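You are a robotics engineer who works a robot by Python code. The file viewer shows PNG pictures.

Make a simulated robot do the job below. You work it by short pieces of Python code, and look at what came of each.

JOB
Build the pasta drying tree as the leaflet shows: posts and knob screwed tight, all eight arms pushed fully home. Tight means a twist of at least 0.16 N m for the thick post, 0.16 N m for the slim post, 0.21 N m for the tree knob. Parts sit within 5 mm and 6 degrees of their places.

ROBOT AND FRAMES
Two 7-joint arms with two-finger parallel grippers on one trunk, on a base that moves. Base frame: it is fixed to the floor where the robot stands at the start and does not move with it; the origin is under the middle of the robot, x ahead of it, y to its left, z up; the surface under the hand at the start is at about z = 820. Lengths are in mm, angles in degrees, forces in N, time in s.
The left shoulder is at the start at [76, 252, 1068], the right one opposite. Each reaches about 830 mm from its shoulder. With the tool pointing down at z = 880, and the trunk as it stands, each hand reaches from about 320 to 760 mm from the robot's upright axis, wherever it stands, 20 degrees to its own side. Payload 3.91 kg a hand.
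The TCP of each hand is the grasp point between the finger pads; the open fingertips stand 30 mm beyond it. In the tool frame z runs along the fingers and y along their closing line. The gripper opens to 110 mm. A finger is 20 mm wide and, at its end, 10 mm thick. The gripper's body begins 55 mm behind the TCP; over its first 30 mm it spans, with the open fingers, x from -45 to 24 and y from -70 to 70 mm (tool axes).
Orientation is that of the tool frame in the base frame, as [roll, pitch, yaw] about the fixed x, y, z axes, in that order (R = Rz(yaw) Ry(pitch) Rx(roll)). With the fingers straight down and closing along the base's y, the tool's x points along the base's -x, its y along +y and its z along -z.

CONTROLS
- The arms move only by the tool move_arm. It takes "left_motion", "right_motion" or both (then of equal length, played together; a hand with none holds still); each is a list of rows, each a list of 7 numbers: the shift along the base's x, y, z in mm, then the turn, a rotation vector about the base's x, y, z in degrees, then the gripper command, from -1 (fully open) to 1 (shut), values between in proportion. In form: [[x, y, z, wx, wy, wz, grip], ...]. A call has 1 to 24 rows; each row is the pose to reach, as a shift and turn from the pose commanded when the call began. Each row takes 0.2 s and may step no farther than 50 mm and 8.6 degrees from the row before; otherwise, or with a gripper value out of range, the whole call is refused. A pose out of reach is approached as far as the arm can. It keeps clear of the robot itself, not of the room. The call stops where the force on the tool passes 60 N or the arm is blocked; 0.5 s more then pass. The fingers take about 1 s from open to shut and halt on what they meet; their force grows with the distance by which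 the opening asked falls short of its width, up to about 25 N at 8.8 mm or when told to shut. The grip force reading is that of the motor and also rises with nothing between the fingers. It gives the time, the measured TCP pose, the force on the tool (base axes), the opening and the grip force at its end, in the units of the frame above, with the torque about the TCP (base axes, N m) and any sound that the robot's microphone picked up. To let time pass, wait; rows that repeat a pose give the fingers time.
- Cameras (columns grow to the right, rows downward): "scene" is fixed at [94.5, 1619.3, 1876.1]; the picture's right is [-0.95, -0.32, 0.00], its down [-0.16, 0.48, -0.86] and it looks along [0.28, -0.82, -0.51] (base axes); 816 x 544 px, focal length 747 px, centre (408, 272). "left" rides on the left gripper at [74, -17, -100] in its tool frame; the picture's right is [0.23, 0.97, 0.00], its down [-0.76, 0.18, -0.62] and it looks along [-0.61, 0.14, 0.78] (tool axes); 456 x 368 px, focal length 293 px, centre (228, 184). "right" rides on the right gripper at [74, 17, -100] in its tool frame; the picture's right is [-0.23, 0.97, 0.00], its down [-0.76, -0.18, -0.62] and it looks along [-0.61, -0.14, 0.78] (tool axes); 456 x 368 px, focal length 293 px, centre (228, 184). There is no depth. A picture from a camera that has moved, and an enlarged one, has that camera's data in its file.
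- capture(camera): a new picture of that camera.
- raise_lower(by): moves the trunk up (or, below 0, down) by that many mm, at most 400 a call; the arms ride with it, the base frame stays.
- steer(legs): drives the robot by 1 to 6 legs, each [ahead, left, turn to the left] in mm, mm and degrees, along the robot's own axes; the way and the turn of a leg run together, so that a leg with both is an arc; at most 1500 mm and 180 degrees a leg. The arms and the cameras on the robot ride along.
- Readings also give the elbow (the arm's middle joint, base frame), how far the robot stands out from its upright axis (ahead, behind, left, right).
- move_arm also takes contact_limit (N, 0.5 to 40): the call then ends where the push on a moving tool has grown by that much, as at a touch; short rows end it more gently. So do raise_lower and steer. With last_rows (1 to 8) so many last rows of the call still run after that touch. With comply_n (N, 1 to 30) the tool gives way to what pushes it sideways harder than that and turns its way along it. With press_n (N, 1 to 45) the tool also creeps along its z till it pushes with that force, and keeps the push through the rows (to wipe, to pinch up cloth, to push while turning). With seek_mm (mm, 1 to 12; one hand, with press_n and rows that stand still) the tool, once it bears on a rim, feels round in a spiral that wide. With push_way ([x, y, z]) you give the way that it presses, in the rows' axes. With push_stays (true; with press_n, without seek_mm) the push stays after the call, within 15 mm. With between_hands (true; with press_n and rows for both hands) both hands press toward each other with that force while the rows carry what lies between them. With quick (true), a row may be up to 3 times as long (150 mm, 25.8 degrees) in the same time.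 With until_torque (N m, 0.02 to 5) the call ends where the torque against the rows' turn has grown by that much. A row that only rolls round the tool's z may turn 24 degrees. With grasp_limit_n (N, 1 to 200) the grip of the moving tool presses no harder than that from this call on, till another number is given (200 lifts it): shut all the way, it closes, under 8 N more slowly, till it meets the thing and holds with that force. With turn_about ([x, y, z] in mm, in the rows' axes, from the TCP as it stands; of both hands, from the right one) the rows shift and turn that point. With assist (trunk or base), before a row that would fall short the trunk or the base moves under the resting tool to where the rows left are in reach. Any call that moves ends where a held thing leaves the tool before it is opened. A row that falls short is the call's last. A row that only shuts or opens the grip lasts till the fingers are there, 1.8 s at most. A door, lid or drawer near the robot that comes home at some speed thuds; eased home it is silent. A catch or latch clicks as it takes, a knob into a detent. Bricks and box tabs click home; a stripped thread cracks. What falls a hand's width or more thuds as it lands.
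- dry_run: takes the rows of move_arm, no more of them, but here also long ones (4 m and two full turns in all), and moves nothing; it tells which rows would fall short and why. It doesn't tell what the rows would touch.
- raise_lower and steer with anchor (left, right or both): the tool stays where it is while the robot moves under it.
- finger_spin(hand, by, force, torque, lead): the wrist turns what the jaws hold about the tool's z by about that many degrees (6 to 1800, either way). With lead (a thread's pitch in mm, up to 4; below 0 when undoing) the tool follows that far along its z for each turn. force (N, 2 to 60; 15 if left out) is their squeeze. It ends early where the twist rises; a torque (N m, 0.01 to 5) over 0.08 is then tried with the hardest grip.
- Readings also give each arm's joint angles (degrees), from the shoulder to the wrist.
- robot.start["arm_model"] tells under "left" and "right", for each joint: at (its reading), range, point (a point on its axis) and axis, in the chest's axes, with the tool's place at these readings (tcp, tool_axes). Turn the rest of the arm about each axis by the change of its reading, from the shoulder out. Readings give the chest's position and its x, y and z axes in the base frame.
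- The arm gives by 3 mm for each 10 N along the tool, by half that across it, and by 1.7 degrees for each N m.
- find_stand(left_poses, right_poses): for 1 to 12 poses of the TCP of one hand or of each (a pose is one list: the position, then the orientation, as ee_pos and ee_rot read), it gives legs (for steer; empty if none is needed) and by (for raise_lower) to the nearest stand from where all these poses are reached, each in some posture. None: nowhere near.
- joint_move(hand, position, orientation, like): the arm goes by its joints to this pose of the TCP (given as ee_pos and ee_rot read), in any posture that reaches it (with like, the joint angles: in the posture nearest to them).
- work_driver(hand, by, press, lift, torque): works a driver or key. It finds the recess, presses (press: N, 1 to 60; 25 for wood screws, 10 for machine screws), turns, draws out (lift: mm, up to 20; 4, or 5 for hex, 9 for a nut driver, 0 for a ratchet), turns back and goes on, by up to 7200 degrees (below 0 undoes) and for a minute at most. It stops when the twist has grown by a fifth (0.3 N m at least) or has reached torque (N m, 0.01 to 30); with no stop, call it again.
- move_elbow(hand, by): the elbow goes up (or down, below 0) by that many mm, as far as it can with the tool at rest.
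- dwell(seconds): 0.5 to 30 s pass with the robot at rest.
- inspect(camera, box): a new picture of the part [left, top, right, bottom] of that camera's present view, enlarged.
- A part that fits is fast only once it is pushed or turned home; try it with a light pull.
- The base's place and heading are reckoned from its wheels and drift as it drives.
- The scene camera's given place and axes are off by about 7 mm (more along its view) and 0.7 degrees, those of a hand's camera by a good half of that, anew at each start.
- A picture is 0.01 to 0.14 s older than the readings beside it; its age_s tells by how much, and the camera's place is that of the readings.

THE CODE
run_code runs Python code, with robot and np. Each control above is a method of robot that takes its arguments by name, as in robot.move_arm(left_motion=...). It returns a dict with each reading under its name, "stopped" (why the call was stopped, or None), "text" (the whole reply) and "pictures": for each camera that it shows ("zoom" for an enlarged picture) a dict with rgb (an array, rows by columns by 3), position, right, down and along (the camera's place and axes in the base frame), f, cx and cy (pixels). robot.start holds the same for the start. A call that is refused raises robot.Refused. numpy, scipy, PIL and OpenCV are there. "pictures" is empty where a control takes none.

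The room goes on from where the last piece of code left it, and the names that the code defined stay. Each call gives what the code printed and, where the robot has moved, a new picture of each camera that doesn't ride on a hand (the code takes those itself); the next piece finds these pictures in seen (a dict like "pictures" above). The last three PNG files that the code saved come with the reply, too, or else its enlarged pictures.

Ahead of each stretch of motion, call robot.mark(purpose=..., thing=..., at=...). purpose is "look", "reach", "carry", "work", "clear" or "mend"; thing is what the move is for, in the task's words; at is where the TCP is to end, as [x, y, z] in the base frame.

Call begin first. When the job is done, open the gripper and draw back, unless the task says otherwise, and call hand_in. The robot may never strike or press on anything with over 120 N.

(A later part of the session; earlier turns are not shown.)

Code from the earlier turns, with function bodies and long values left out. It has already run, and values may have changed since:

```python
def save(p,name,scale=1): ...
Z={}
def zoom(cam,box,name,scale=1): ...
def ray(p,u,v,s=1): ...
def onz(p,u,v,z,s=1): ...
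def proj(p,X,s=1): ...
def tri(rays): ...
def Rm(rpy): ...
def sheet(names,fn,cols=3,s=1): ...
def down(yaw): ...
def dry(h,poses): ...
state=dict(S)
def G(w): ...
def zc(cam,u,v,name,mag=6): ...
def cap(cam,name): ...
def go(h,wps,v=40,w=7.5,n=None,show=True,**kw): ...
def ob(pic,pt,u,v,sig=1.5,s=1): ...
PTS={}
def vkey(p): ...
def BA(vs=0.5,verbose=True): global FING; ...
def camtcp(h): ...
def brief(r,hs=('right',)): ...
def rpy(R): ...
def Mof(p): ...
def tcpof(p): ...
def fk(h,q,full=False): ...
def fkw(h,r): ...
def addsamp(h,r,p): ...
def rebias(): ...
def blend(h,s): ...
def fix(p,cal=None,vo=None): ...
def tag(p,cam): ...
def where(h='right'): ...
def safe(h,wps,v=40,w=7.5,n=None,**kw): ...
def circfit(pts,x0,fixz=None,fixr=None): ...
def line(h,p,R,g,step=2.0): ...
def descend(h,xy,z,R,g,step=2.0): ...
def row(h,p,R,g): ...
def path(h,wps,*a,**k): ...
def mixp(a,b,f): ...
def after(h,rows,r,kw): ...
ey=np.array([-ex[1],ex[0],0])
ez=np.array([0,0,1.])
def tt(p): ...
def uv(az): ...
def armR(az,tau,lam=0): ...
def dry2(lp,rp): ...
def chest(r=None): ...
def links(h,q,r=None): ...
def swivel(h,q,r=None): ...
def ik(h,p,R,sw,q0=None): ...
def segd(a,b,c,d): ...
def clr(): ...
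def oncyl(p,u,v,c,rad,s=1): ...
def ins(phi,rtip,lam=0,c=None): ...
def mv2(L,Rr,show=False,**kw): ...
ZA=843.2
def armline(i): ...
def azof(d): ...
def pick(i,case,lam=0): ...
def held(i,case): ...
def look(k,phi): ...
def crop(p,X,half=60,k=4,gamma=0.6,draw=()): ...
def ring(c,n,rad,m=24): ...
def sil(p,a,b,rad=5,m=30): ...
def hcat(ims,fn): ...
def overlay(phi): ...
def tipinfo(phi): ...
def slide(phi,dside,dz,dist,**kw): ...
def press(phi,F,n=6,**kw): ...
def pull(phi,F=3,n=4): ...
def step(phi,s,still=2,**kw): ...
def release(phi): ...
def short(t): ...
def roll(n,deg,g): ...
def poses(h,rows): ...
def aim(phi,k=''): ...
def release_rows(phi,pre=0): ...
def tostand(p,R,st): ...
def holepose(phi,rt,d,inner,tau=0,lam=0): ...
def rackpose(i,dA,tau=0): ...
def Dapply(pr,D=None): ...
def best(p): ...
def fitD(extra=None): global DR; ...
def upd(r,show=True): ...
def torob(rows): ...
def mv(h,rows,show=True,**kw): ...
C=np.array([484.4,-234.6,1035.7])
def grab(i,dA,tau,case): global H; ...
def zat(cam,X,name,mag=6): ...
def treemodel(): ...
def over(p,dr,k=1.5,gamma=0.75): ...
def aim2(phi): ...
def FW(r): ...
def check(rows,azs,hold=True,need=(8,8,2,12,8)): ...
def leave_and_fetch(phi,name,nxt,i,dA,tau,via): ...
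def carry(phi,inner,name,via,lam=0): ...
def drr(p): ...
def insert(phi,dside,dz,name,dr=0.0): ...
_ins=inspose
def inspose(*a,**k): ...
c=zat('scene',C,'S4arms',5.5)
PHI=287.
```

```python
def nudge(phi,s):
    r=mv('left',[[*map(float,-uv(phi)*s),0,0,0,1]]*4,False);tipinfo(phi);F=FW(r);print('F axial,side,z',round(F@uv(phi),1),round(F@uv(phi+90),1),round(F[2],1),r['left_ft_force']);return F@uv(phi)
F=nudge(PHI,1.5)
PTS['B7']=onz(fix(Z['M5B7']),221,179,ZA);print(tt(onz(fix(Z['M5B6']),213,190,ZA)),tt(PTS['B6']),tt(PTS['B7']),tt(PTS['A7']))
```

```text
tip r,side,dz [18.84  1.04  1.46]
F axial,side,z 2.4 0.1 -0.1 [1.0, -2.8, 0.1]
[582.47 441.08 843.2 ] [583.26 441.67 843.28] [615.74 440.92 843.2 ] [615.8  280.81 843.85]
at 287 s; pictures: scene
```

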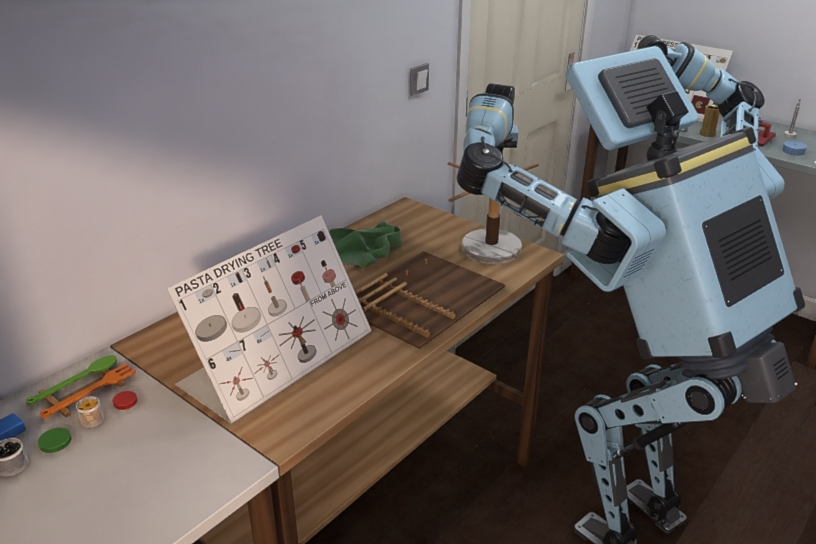

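```python
leave_and_fetch(287,'fifth arm','sixth arm',6,73,0,[([560,-280,1105],.15),([590,-140,1105],.4),([635,30,1075],.8)])
c=zat('scene',C,'S5arms',5.5);over(c,treemodel()[:4]+treemodel()[12:],1.3).save('c.png')
TAU=0
grab(6,73,0,2)
PHI=197.
carry(PHI,True,'sixth arm',[([590,60,1065],.2),([500,-50,1097],.45),([385,-200,1097],.85)])
aim2(PHI)
```

```text
least gaps: arm-arms, hand-arms, arm-hub, leaflet, hand-hub [99. 26. 99. 27. 22.] [ 0  0  0 15  0] 16
least gaps: arm-arms, hand-arms, arm-hub, leaflet, hand-hub [99. 29. 99. 27. 27.] [ 0  5  0 13  0] 14
left [669.28 127.94 902.19] [-179.87    0.     69.41]
[413.3, 282.3, 1074.5] None
least gaps: arm-arms, hand-arms, arm-hub, leaflet, hand-hub [ 99. 177.  99.  24. 314.] [0 0 0 0 1] 5
t: 292.5
left_ee_pos: [675.1, 113.8, 864.0]
left_ee_rot: [-179.9, 0.0, 67.9]
left_ft_force: [-0.6, -0.6, -0.4]
left_mean force: [-0.58, -0.24, -0.31]
left_ft_torque: [-0.02, 0.0, -0.01]
left_grip_width: 8.9
left_grasp_force: 25.4
left_joint angles: [122.5, 80.5, -93.1, 84.2, 90.4, -87.6, -74.2]
left joints allow a turn about the tool's z of: [90.0, -240.0]
left [670.97 125.2  862.39] [-179.91   -0.02   68.91]
held {'tip': array([87.22, -0.72, 19.22]), 'ax': array([ 1., -0.,  0.])}
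least gaps: arm-arms, hand-arms, arm-hub, leaflet, hand-hub [28. 26.  5. 25. 31.] [15 13 18  0 13] 19
t: 296.7
left_ee_pos: [348.4, -280.5, 1057.6]
left_ee_rot: [179.7, -0.1, 16.2]
left_ft_force: [-0.3, -0.3, -0.2]
left_ft_torque: [0.01, 0.03, 0.04]
left_grip_width: 8.9
left_grasp_force: 24.2
left_joint angles: [146.8, 26.7, -86.8, 108.0, 115.6, -96.3, -46.2]
left joints allow a turn about the tool's z of: [130.0, -230.0]
left [ 350.76 -274.72 1056.82] [179.79  -0.09  17.2 ]
[463.8, 0.7, 1199.8]
tip r,side,dz [52.28 -0.94  2.04]
tail side,dz -0.38 1.84
left px per mm r,side,z [array([-6.5, 25.1]), array([17.5,  6. ]), array([ 3.1, -2.8])]
scene px per mm r,side,z [array([3.5, 0.1]), array([-0.3, -1.4]), array([ 0.3, -3.2])]
at 297 s; pictures: scene, c.png, a.png, b.png
```

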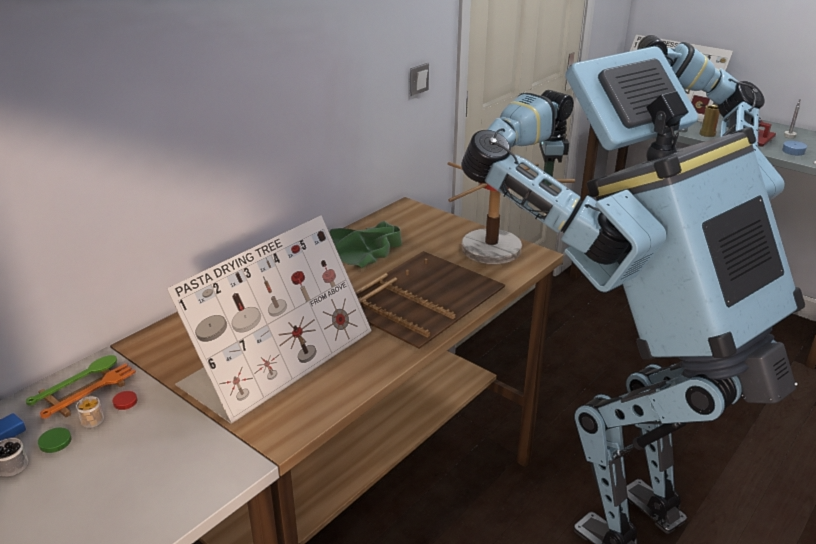

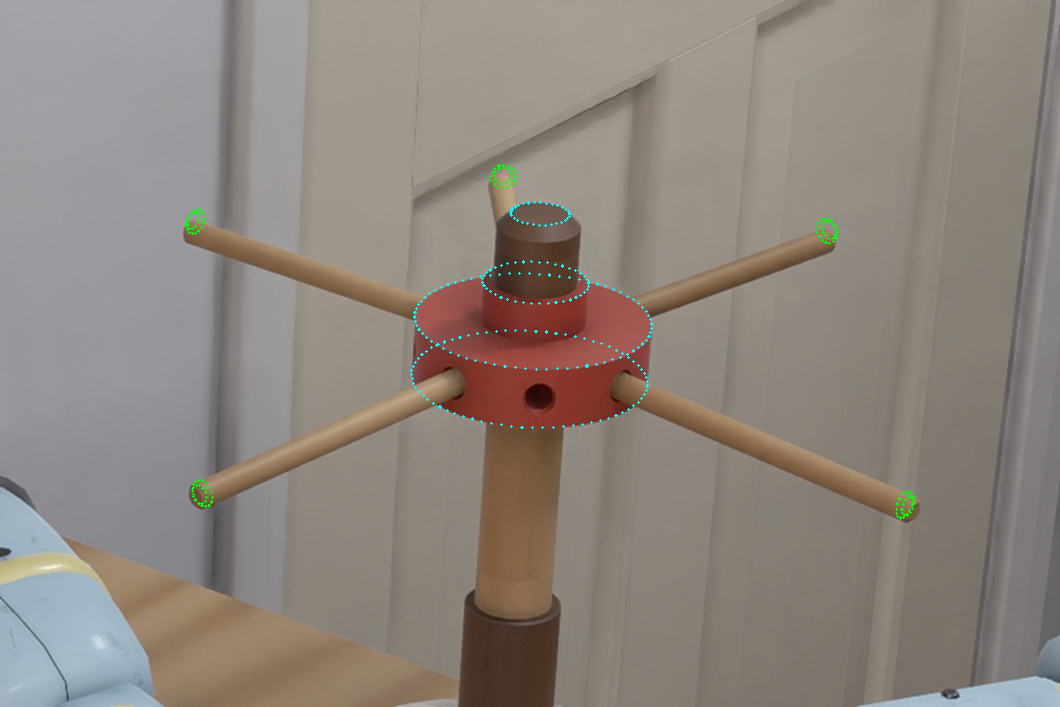

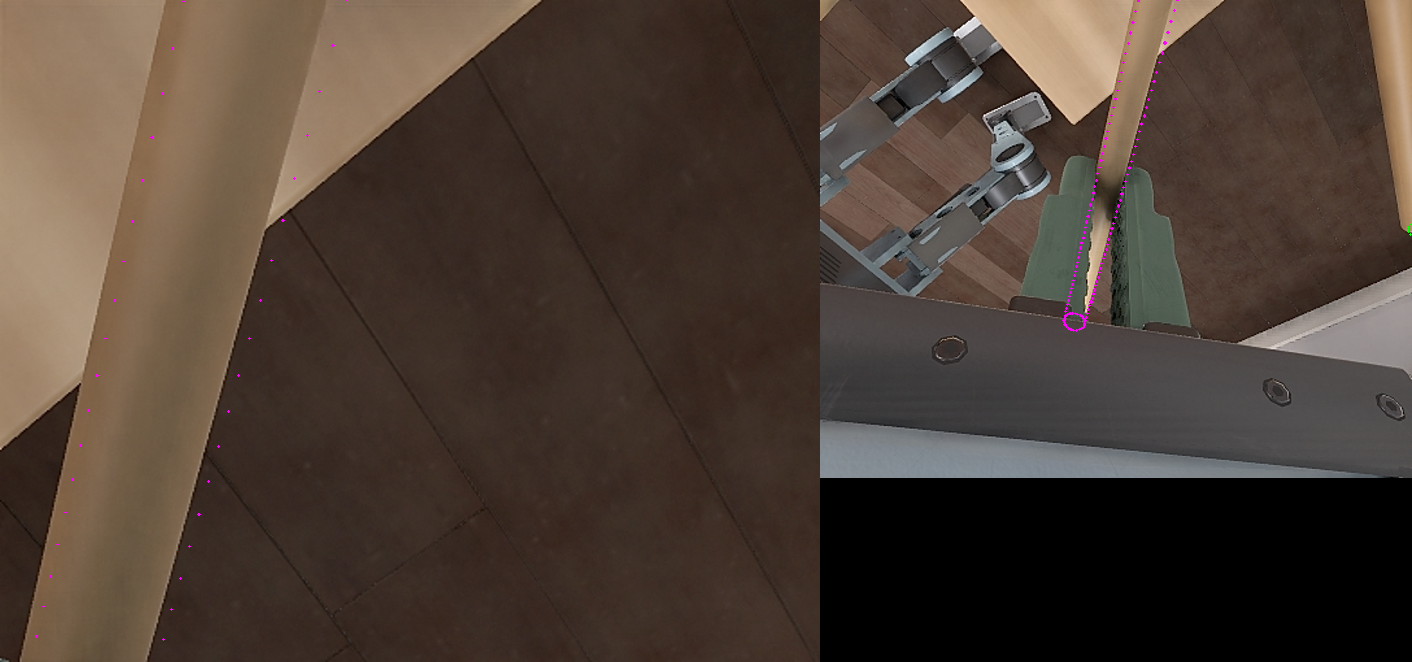

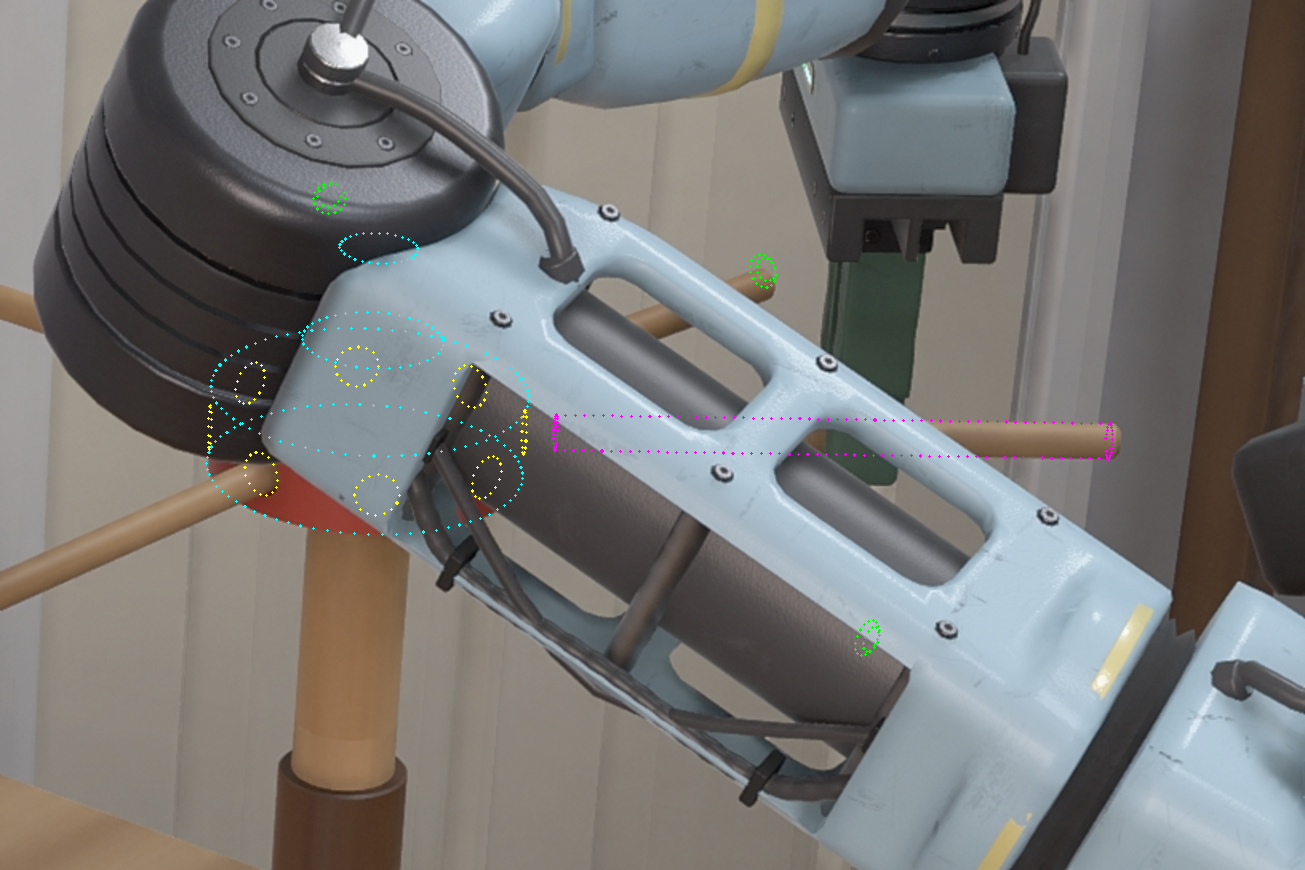

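```python
r=insert(PHI,1.0,-0.3,'sixth arm',-1.5)
```

```text
tip r,side,dz [52.28 -0.94  2.04]
tip r,side,dz [19.07  0.9   1.02]
F axial,side,z 2.6 -1.2 -0.1 [-2.8, 0.4, -0.1] [0.03, 0.02, 0.02] 16
[]
at 300 s; pictures: scene, a.png
```

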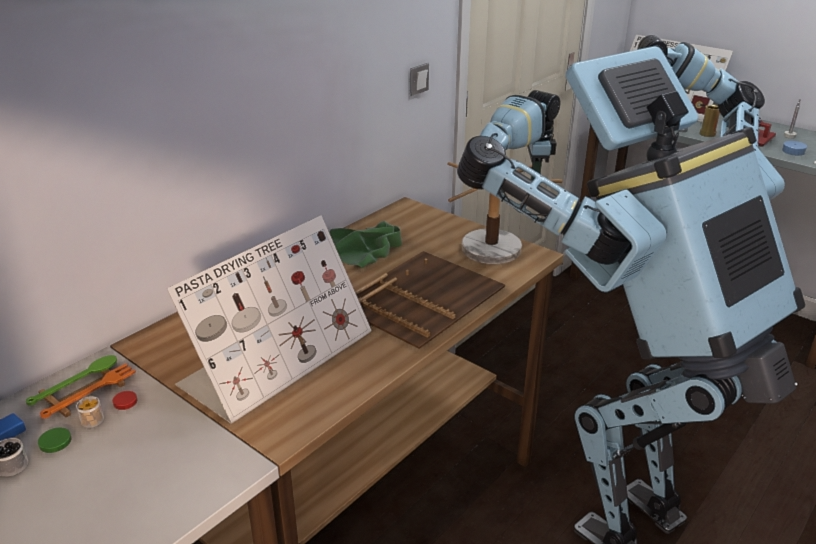

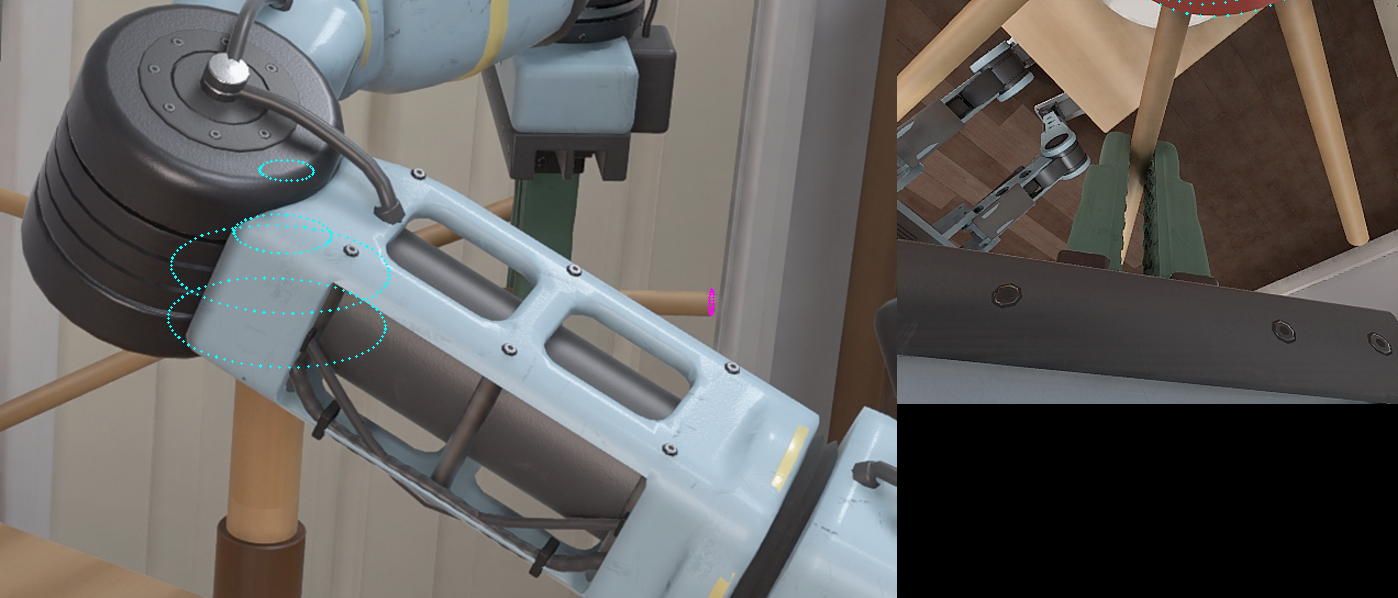

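```python
leave_and_fetch(197,'sixth arm','seventh arm',7,63,0,[([400,-190,1105],.15),([520,-60,1105],.5),([640,40,1060],.85)])
c=zat('scene',C,'S6arms',5.5);over(c,treemodel()[:4]+treemodel()[12:],1.3).save('c.png')
grab(7,63,0,1)
PHI=17.
carry(PHI,False,'seventh arm',[([680,30,1075],.25),([645,-100,1097],.7)])
aim2(PHI)
```

```text
least gaps: arm-arms, hand-arms, arm-hub, leaflet, hand-hub [99. 29. 99. 35. 27.] [ 0  8  0 16  2] 17
least gaps: arm-arms, hand-arms, arm-hub, leaflet, hand-hub [99. 29. 99. 35. 27.] [ 0  6  0 14  0] 15
left [698.   103.17 902.14] [-179.71    0.11   69.36]
[437.7, 250.0, 1086.5] None
least gaps: arm-arms, hand-arms, arm-hub, leaflet, hand-hub [ 99. 171.  99.  35. 307.] [0 0 0 1 0] 5
t: 305.9
left_ee_pos: [702.5, 93.6, 864.7]
left_ee_rot: [179.9, -0.2, 68.3]
left_ft_force: [-0.8, -0.6, 0.0]
left_mean force: [0.44, 0.1, -0.12]
left_ft_torque: [-0.02, 0.0, -0.05]
left_grip_width: 8.8
left_grasp_force: 25.0
left_joint angles: [126.8, 74.2, -99.3, 76.7, 92.1, -85.9, -75.1]
left joints allow a turn about the tool's z of: [90.0, -240.0]
left [698.27 104.75 863.15] [179.89  -0.26  69.38]
held {'tip': array([-64.03,  -0.49,  19.66]), 'ax': array([-1., -0., -0.])}
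least gaps: arm-arms, hand-arms, arm-hub, leaflet, hand-hub [28. 55.  5. 35. 54.] [13 13 13  0 13] 14
t: 309.2
left_ee_pos: [597.1, -209.9, 1058.5]
left_ee_rot: [179.8, 0.0, 16.0]
left_ft_force: [0.2, 0.2, 0.2]
left_ft_torque: [0.03, 0.0, -0.02]
left_grip_width: 8.8
left_grasp_force: 25.3
left_joint angles: [141.7, 38.9, -90.5, 76.7, 102.5, -105.0, -90.4]
left joints allow a turn about the tool's z of: [80.0, -270.0]
left [ 597.04 -199.67 1057.28] [179.89  -0.06  17.01]
[483.7, 66.0, 1161.7]
tip r,side,dz [53.92  0.42  1.86]
tail side,dz 0.46 1.3
left px per mm r,side,z [array([ 1.4, -5.6]), array([-8.7, -1.3]), array([-0.7,  6.9])]
scene px per mm r,side,z [array([-3.5, -0.1]), array([0.1, 1.4]), array([ 0.2, -3.2])]
at 309 s; pictures: scene, c.png, a.png, b.png
```

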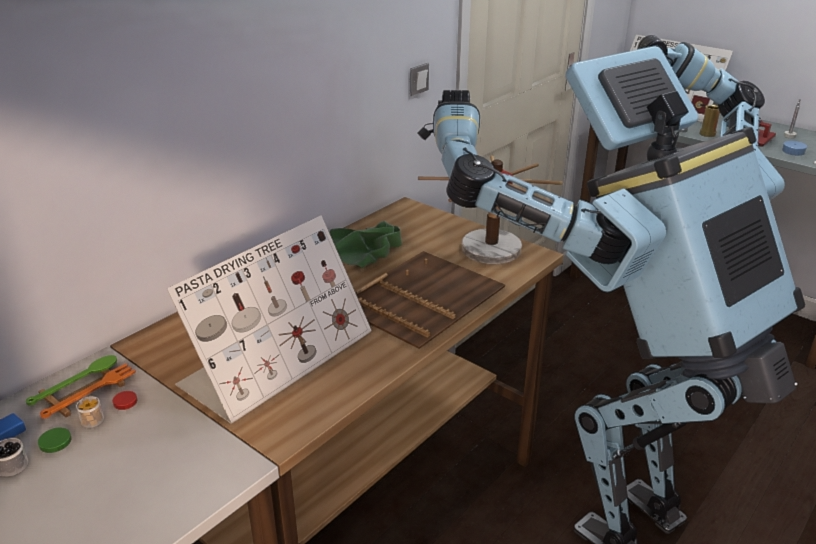

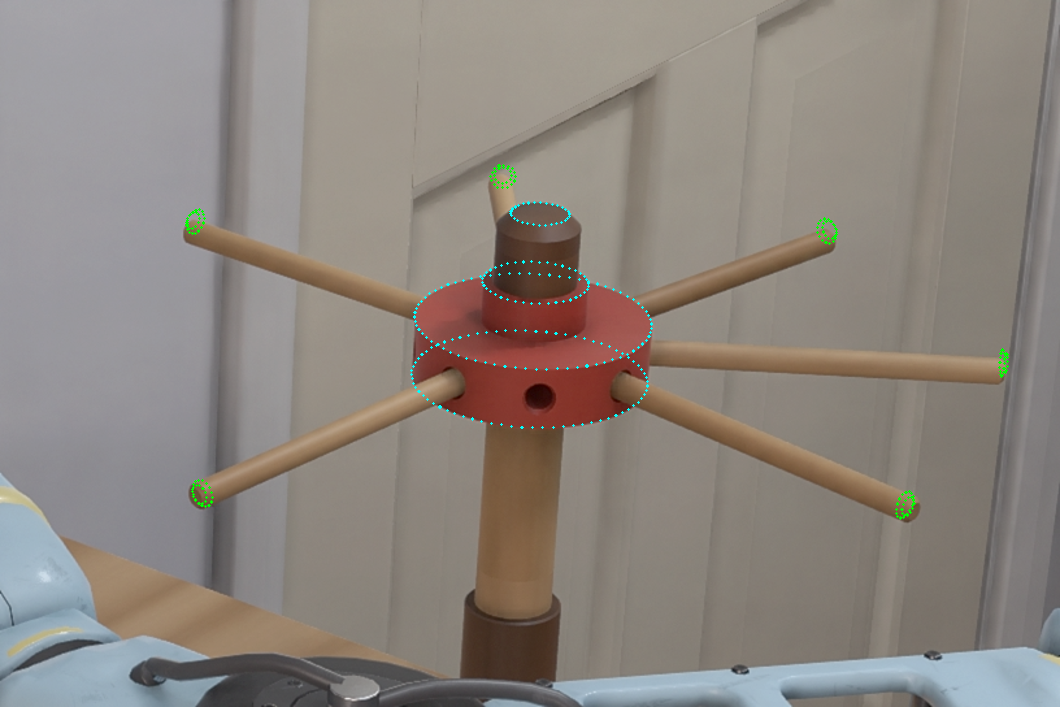

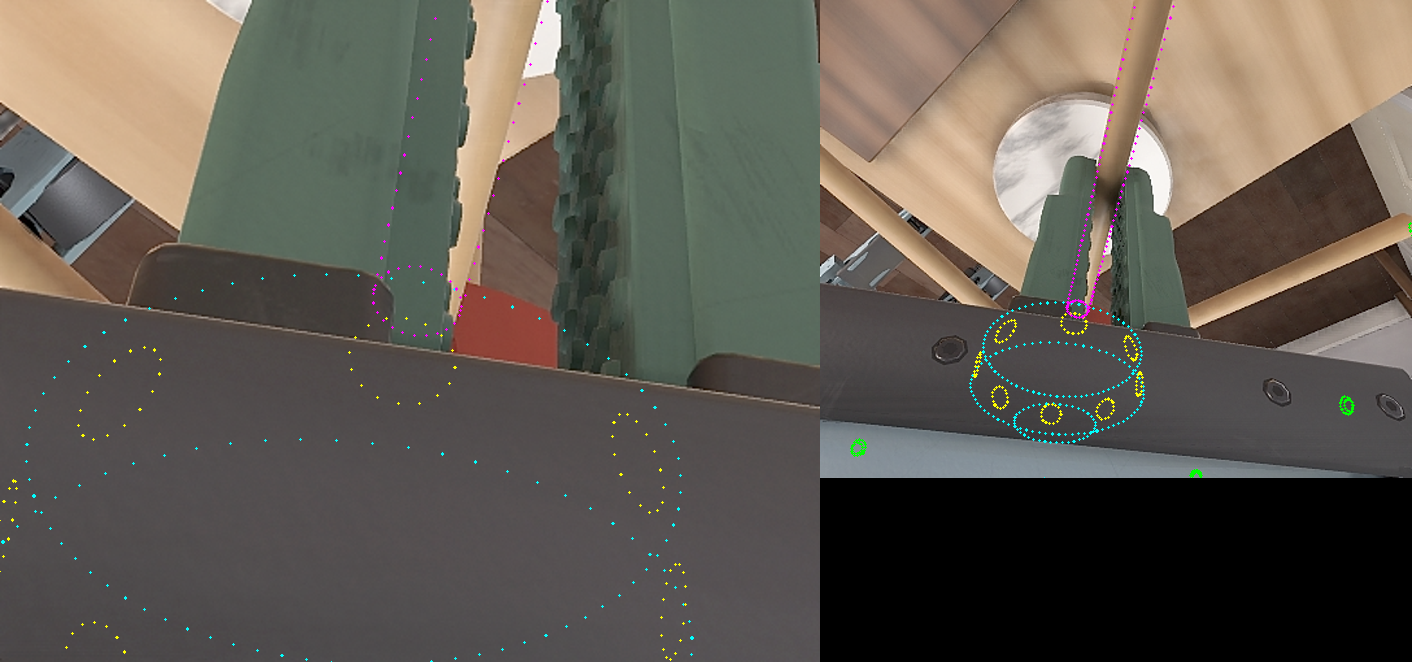

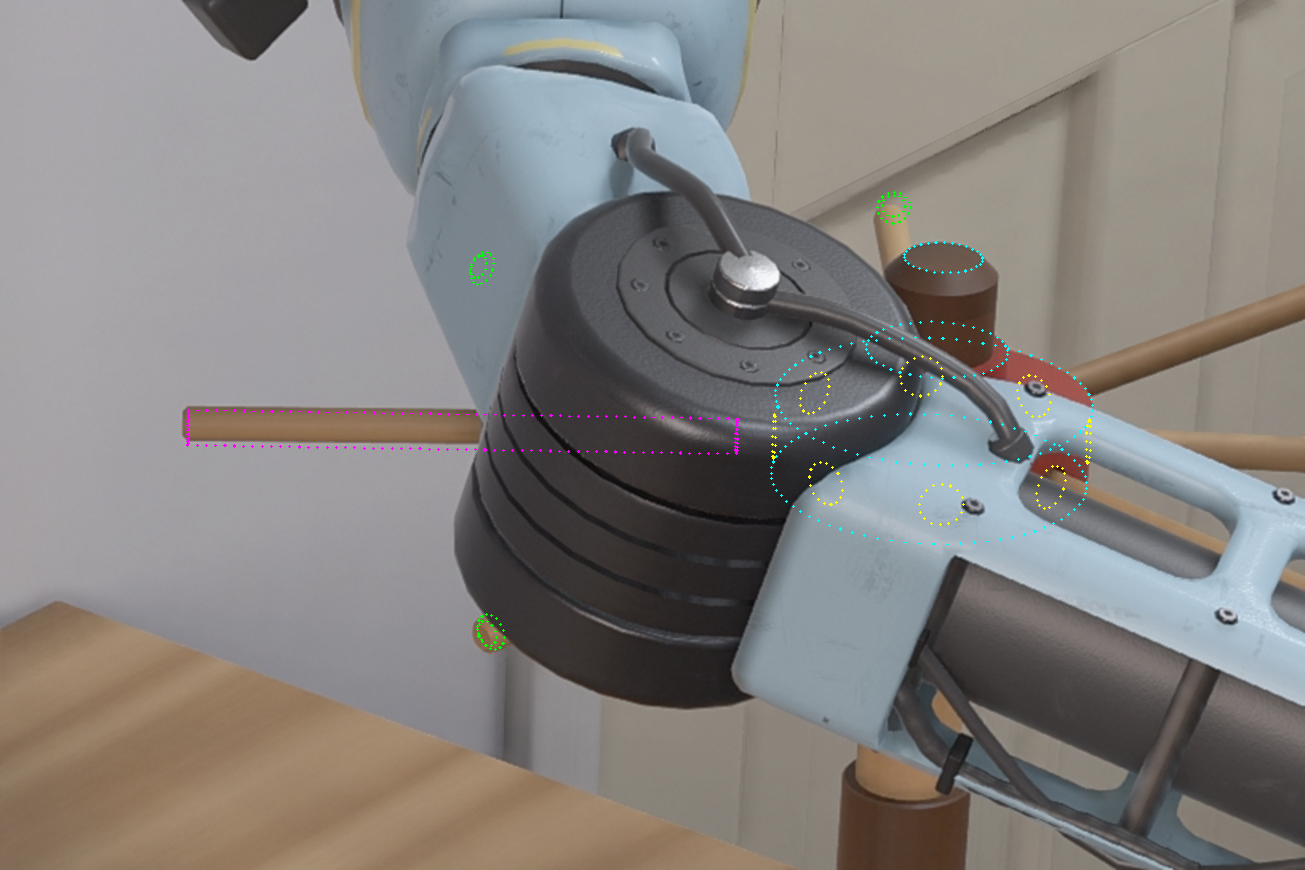

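```python
r=insert(PHI,-0.3,-2.0,'seventh arm',-1.2)
```

```text
tip r,side,dz [53.92  0.42  1.86]
tip r,side,dz [19.72  0.17 -0.58]
F axial,side,z 1.0 0.2 -0.3 [0.9, 0.5, -0.3] [0.0, -0.04, 0.04] 16
["stopped in row 16 (left hand): the force on the tool changed by as much as was asked; the commanded pose now lies on the row's line, as far along as the tool got"]
at 313 s; pictures: scene, a.png
```

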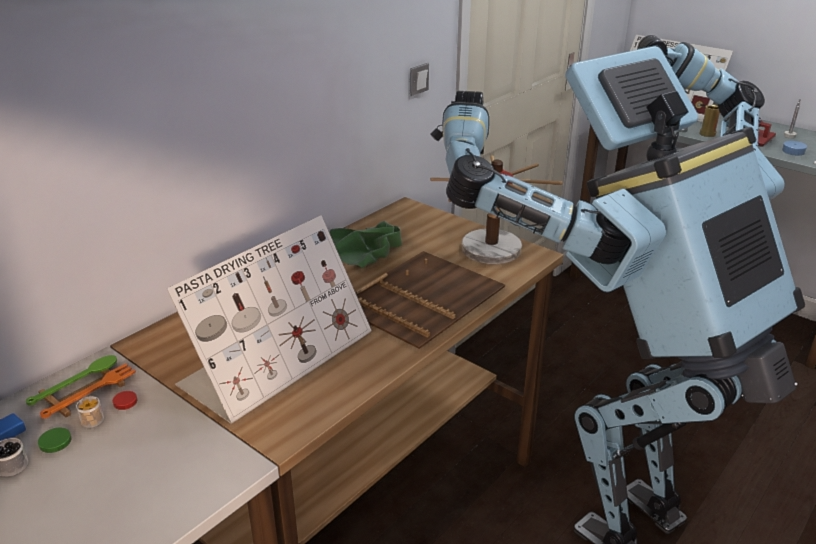

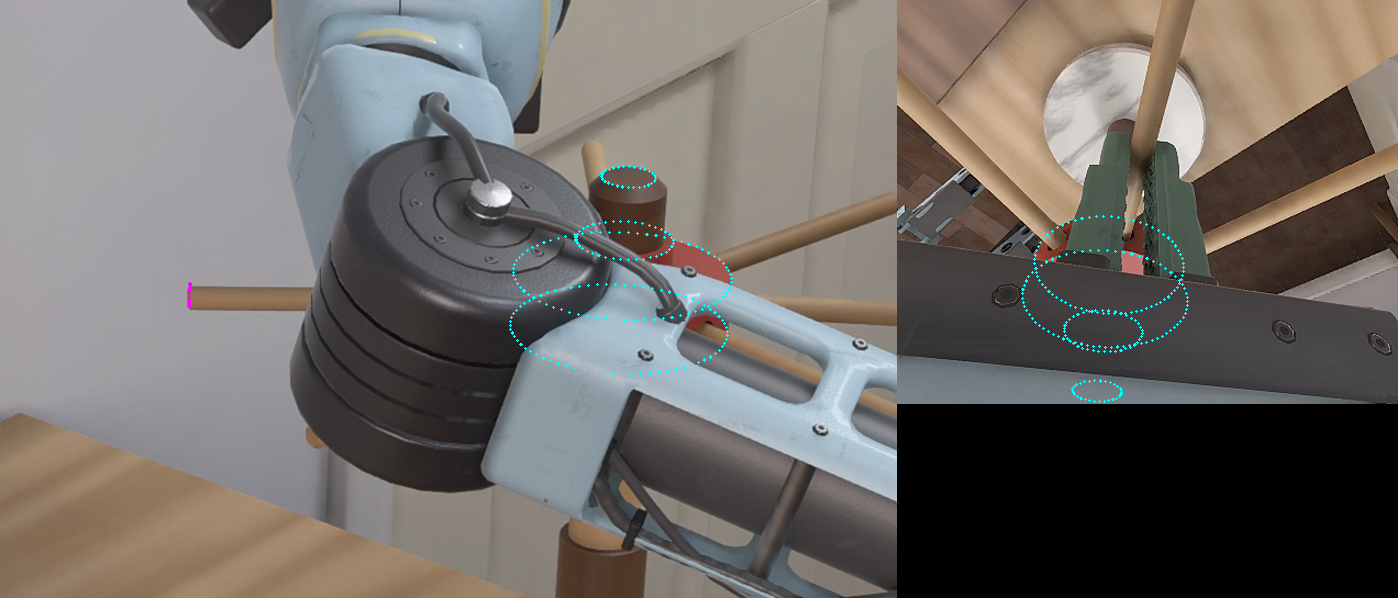

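```python
leave_and_fetch(17,'seventh arm','eighth arm',8,63,0,[([640,-110,1102],.3),([700,10,1060],.8)])
c=zat('scene',C,'S7arms',5.5);over(c,treemodel()[:4]+treemodel()[12:],1.3).save('c.png')
grab(8,63,0,1)
PHI=107.
carry(PHI,False,'eighth arm',[([660,60,1060],.25),([520,-40,1097],.75)])
aim2(PHI)
```

```text
least gaps: arm-arms, hand-arms, arm-hub, leaflet, hand-hub [99. 33. 99. 35. 32.] [ 0  0  0 12  0] 13
least gaps: arm-arms, hand-arms, arm-hub, leaflet, hand-hub [99. 31. 99. 35. 78.] [ 0  0  0 10  0] 11
left [729.46  92.85 906.05] [180.    -0.05  69.36]
[458.0, 217.5, 1085.7] None
least gaps: arm-arms, hand-arms, arm-hub, leaflet, hand-hub [ 99. 181.  99.  35. 315.] [0 0 0 0 1] 6
t: 318.2
left_ee_pos: [733.9, 80.2, 866.0]
left_ee_rot: [-179.9, -0.1, 68.3]
left_ft_force: [-1.5, 0.6, -0.5]
left_mean force: [-0.06, 0.06, 0.1]
left_ft_torque: [-0.01, 0.03, -0.01]
left_grip_width: 8.7
left_grasp_force: 24.9
left_joint angles: [124.3, 67.4, -96.4, 65.3, 92.6, -86.7, -79.7]
left joints allow a turn about the tool's z of: [90.0, -250.0]
left [730.08  91.96 864.34] [-179.91   -0.01   69.37]
held {'tip': array([-62.7 ,  -0.4 ,  21.13]), 'ax': array([-1., -0., -0.])}
least gaps: arm-arms, hand-arms, arm-hub, leaflet, hand-hub [21. 42.  5. 33. 53.] [ 8  9 14  0 14] 15
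t: 321.6
left_ee_pos: [449.2, -131.4, 1060.2]
left_ee_rot: [179.9, -0.3, 106.1]
left_ft_force: [-0.6, -0.5, 0.5]
left_ft_torque: [0.03, 0.0, 0.0]
left_grip_width: 8.7
left_grasp_force: 25.6
left_joint angles: [150.3, 55.4, -90.8, 116.5, 115.0, -102.9, 24.1]
left joints allow a turn about the tool's z of: [200.0, -150.0]
left [ 448.92 -124.25 1057.59] [179.95  -0.29 107.13]
[465.6, 168.7, 1165.5]
tip r,side,dz [53.32  1.5   0.44]
tail side,dz 1.87 1.23
left px per mm r,side,z [array([ 1.5, -5.7]), array([-8.7, -1.3]), array([-0.6,  6.8])]
scene px per mm r,side,z [array([0.2, 1.5]), array([3.6, 0.1]), array([ 0.2, -3.3])]
at 322 s; pictures: scene, c.png, a.png, b.png
```

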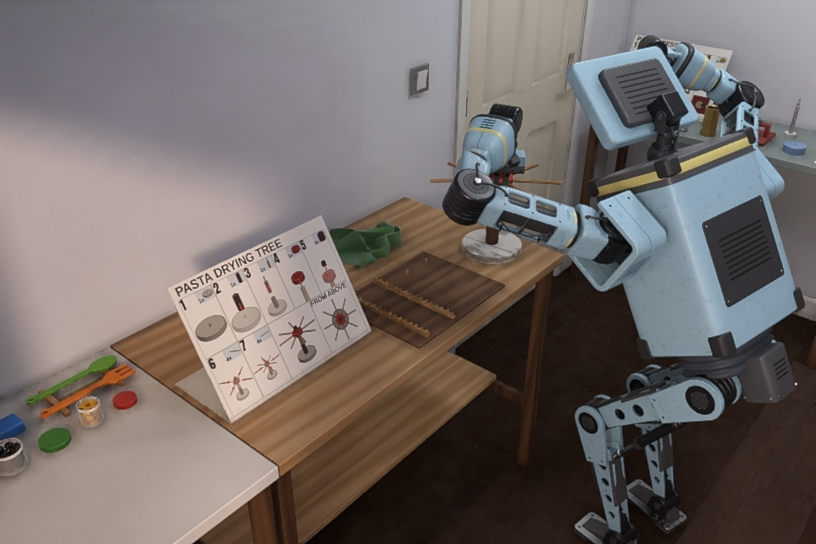

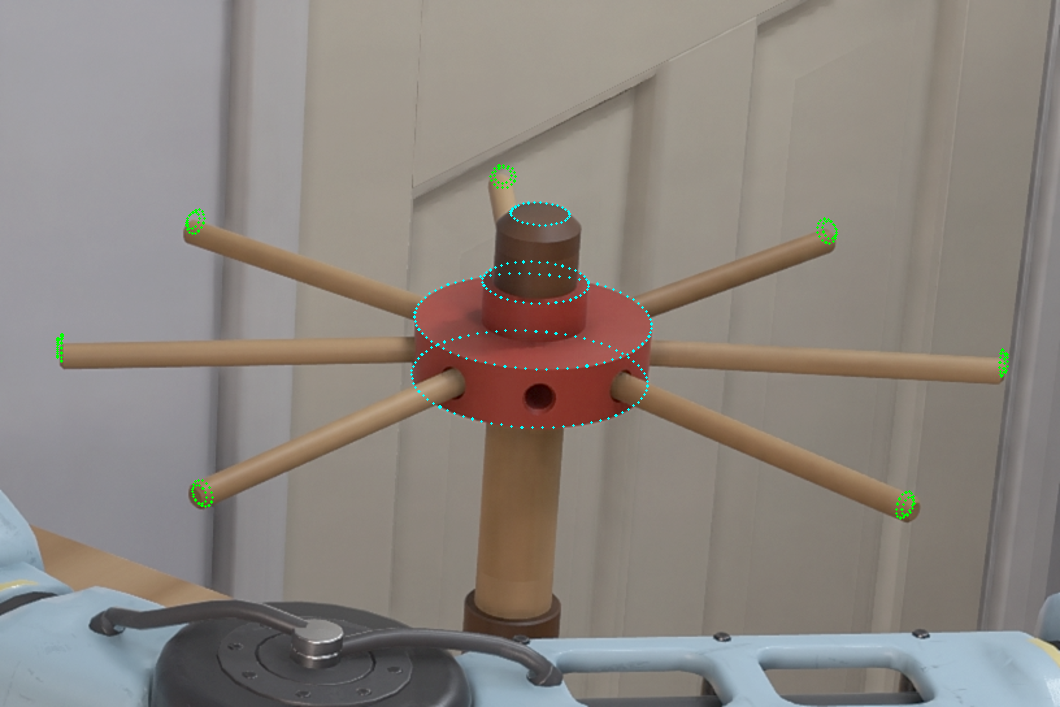

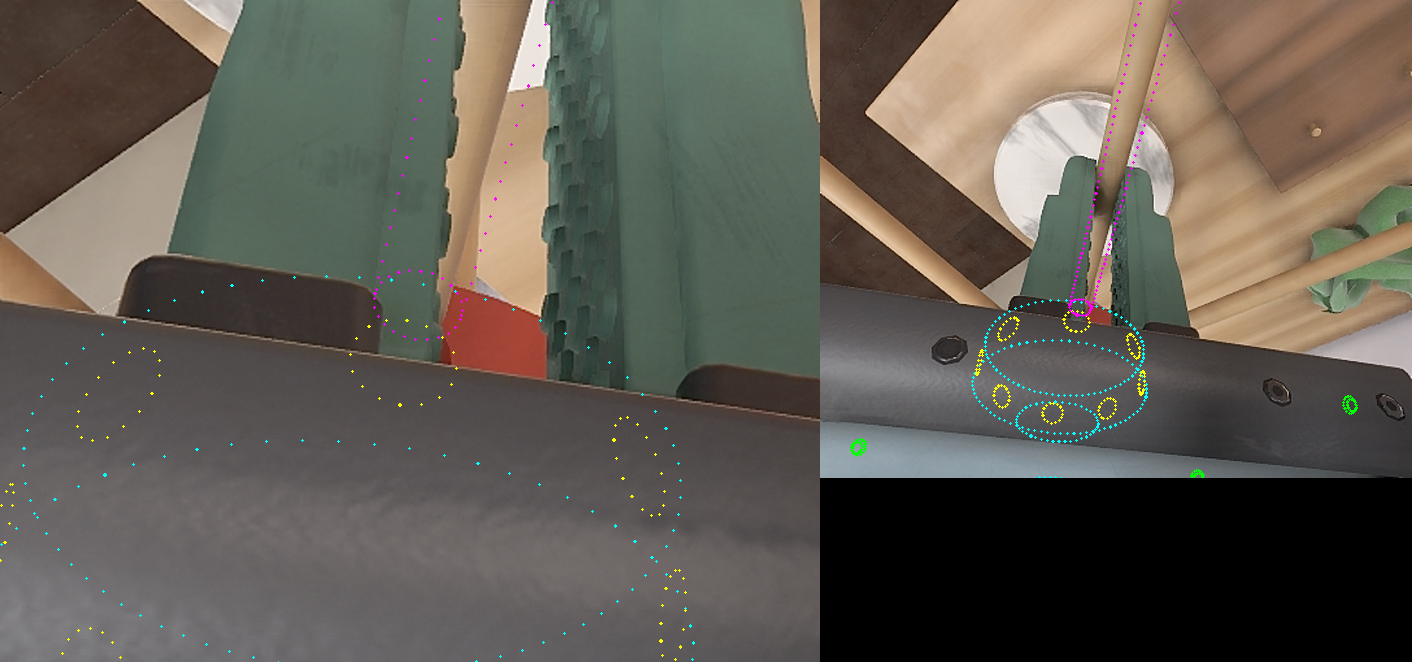

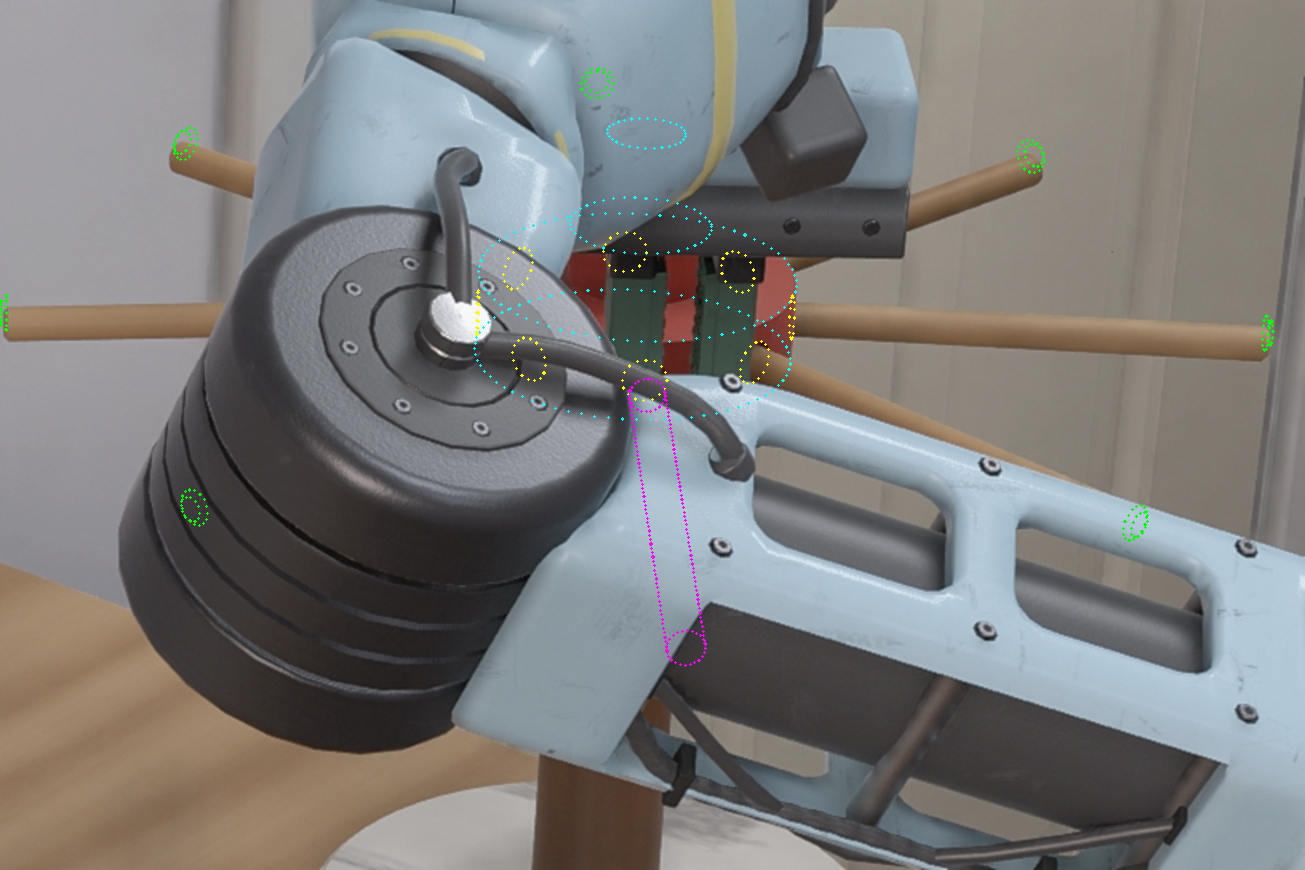

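```python
r=insert(PHI,-1.5,-0.2,'eighth arm',-1.2)
```

```text
tip r,side,dz [53.32  1.5   0.44]
tip r,side,dz [41.41  0.14  0.45]
F axial,side,z 0.1 0.6 -1.0 [-0.6, -0.1, -1.0] [0.02, 0.02, -0.04] 16
["stopped in row 7 (left hand): the force on the tool changed by as much as was asked; the commanded pose now lies on the row's line, as far along as the tool got"]
at 324 s; pictures: scene, a.png
```

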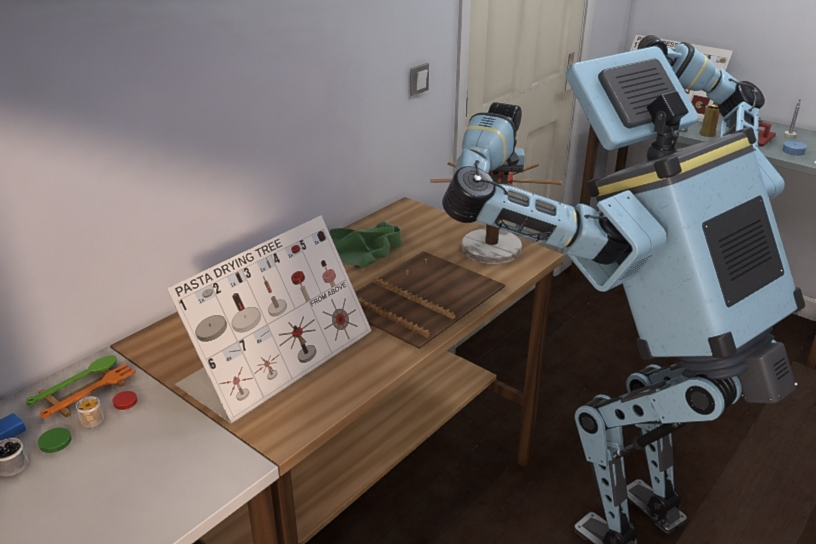

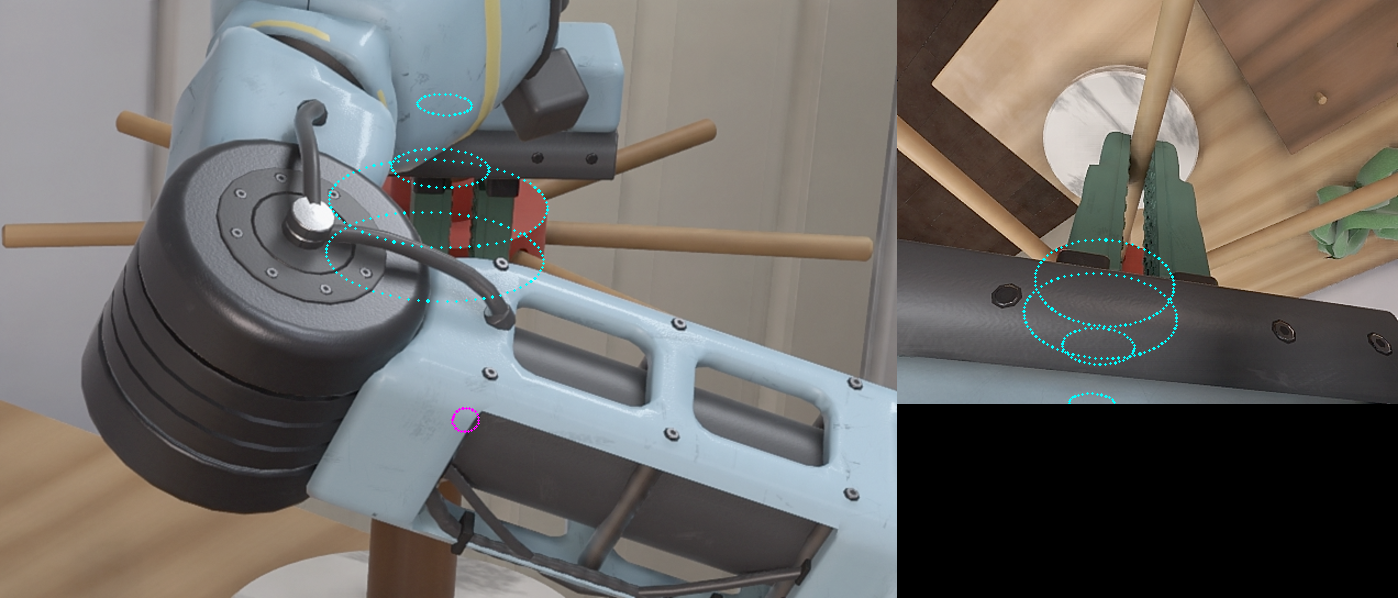

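```python
u=uv(PHI);rt=41.5
a=zat('left',C+u*45,'Ltip',6);over(a,treemodel()+[(sil(a,C+u*(rt+1.5),C+u*(rt+158.5),m=80),(255,0,255))],2.2,0.6).save('a.png')
```

```text
at 324 s; pictures: a.png
```

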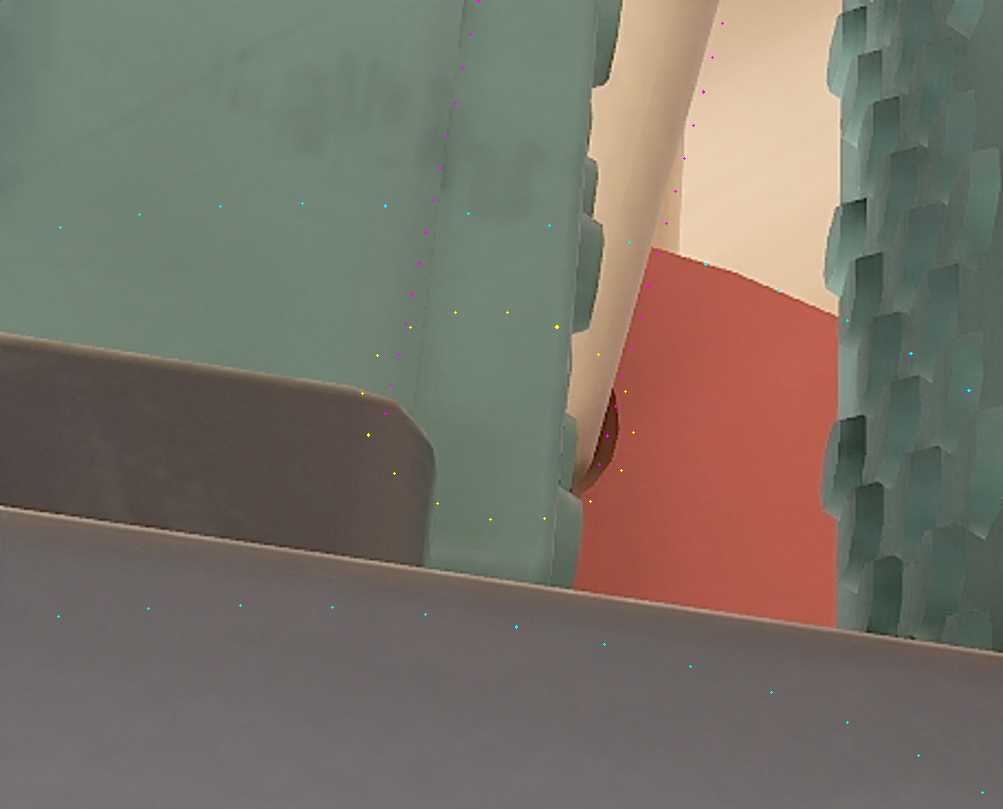

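```python
r=insert(PHI,0.3,-0.4,'eighth arm',-1.0)
```

```text
tip r,side,dz [41.41  0.14  0.45]
tip r,side,dz [20.68 -0.96 -1.02]
F axial,side,z 4.0 0.0 -0.1 [-1.1, 3.8, -0.1] [0.09, 0.02, -0.03] 12
["stopped in row 11 (left hand): the force on the tool changed by as much as was asked; the commanded pose now lies on the row's line, as far along as the tool got"]
at 326 s; pictures: scene, a.png
```

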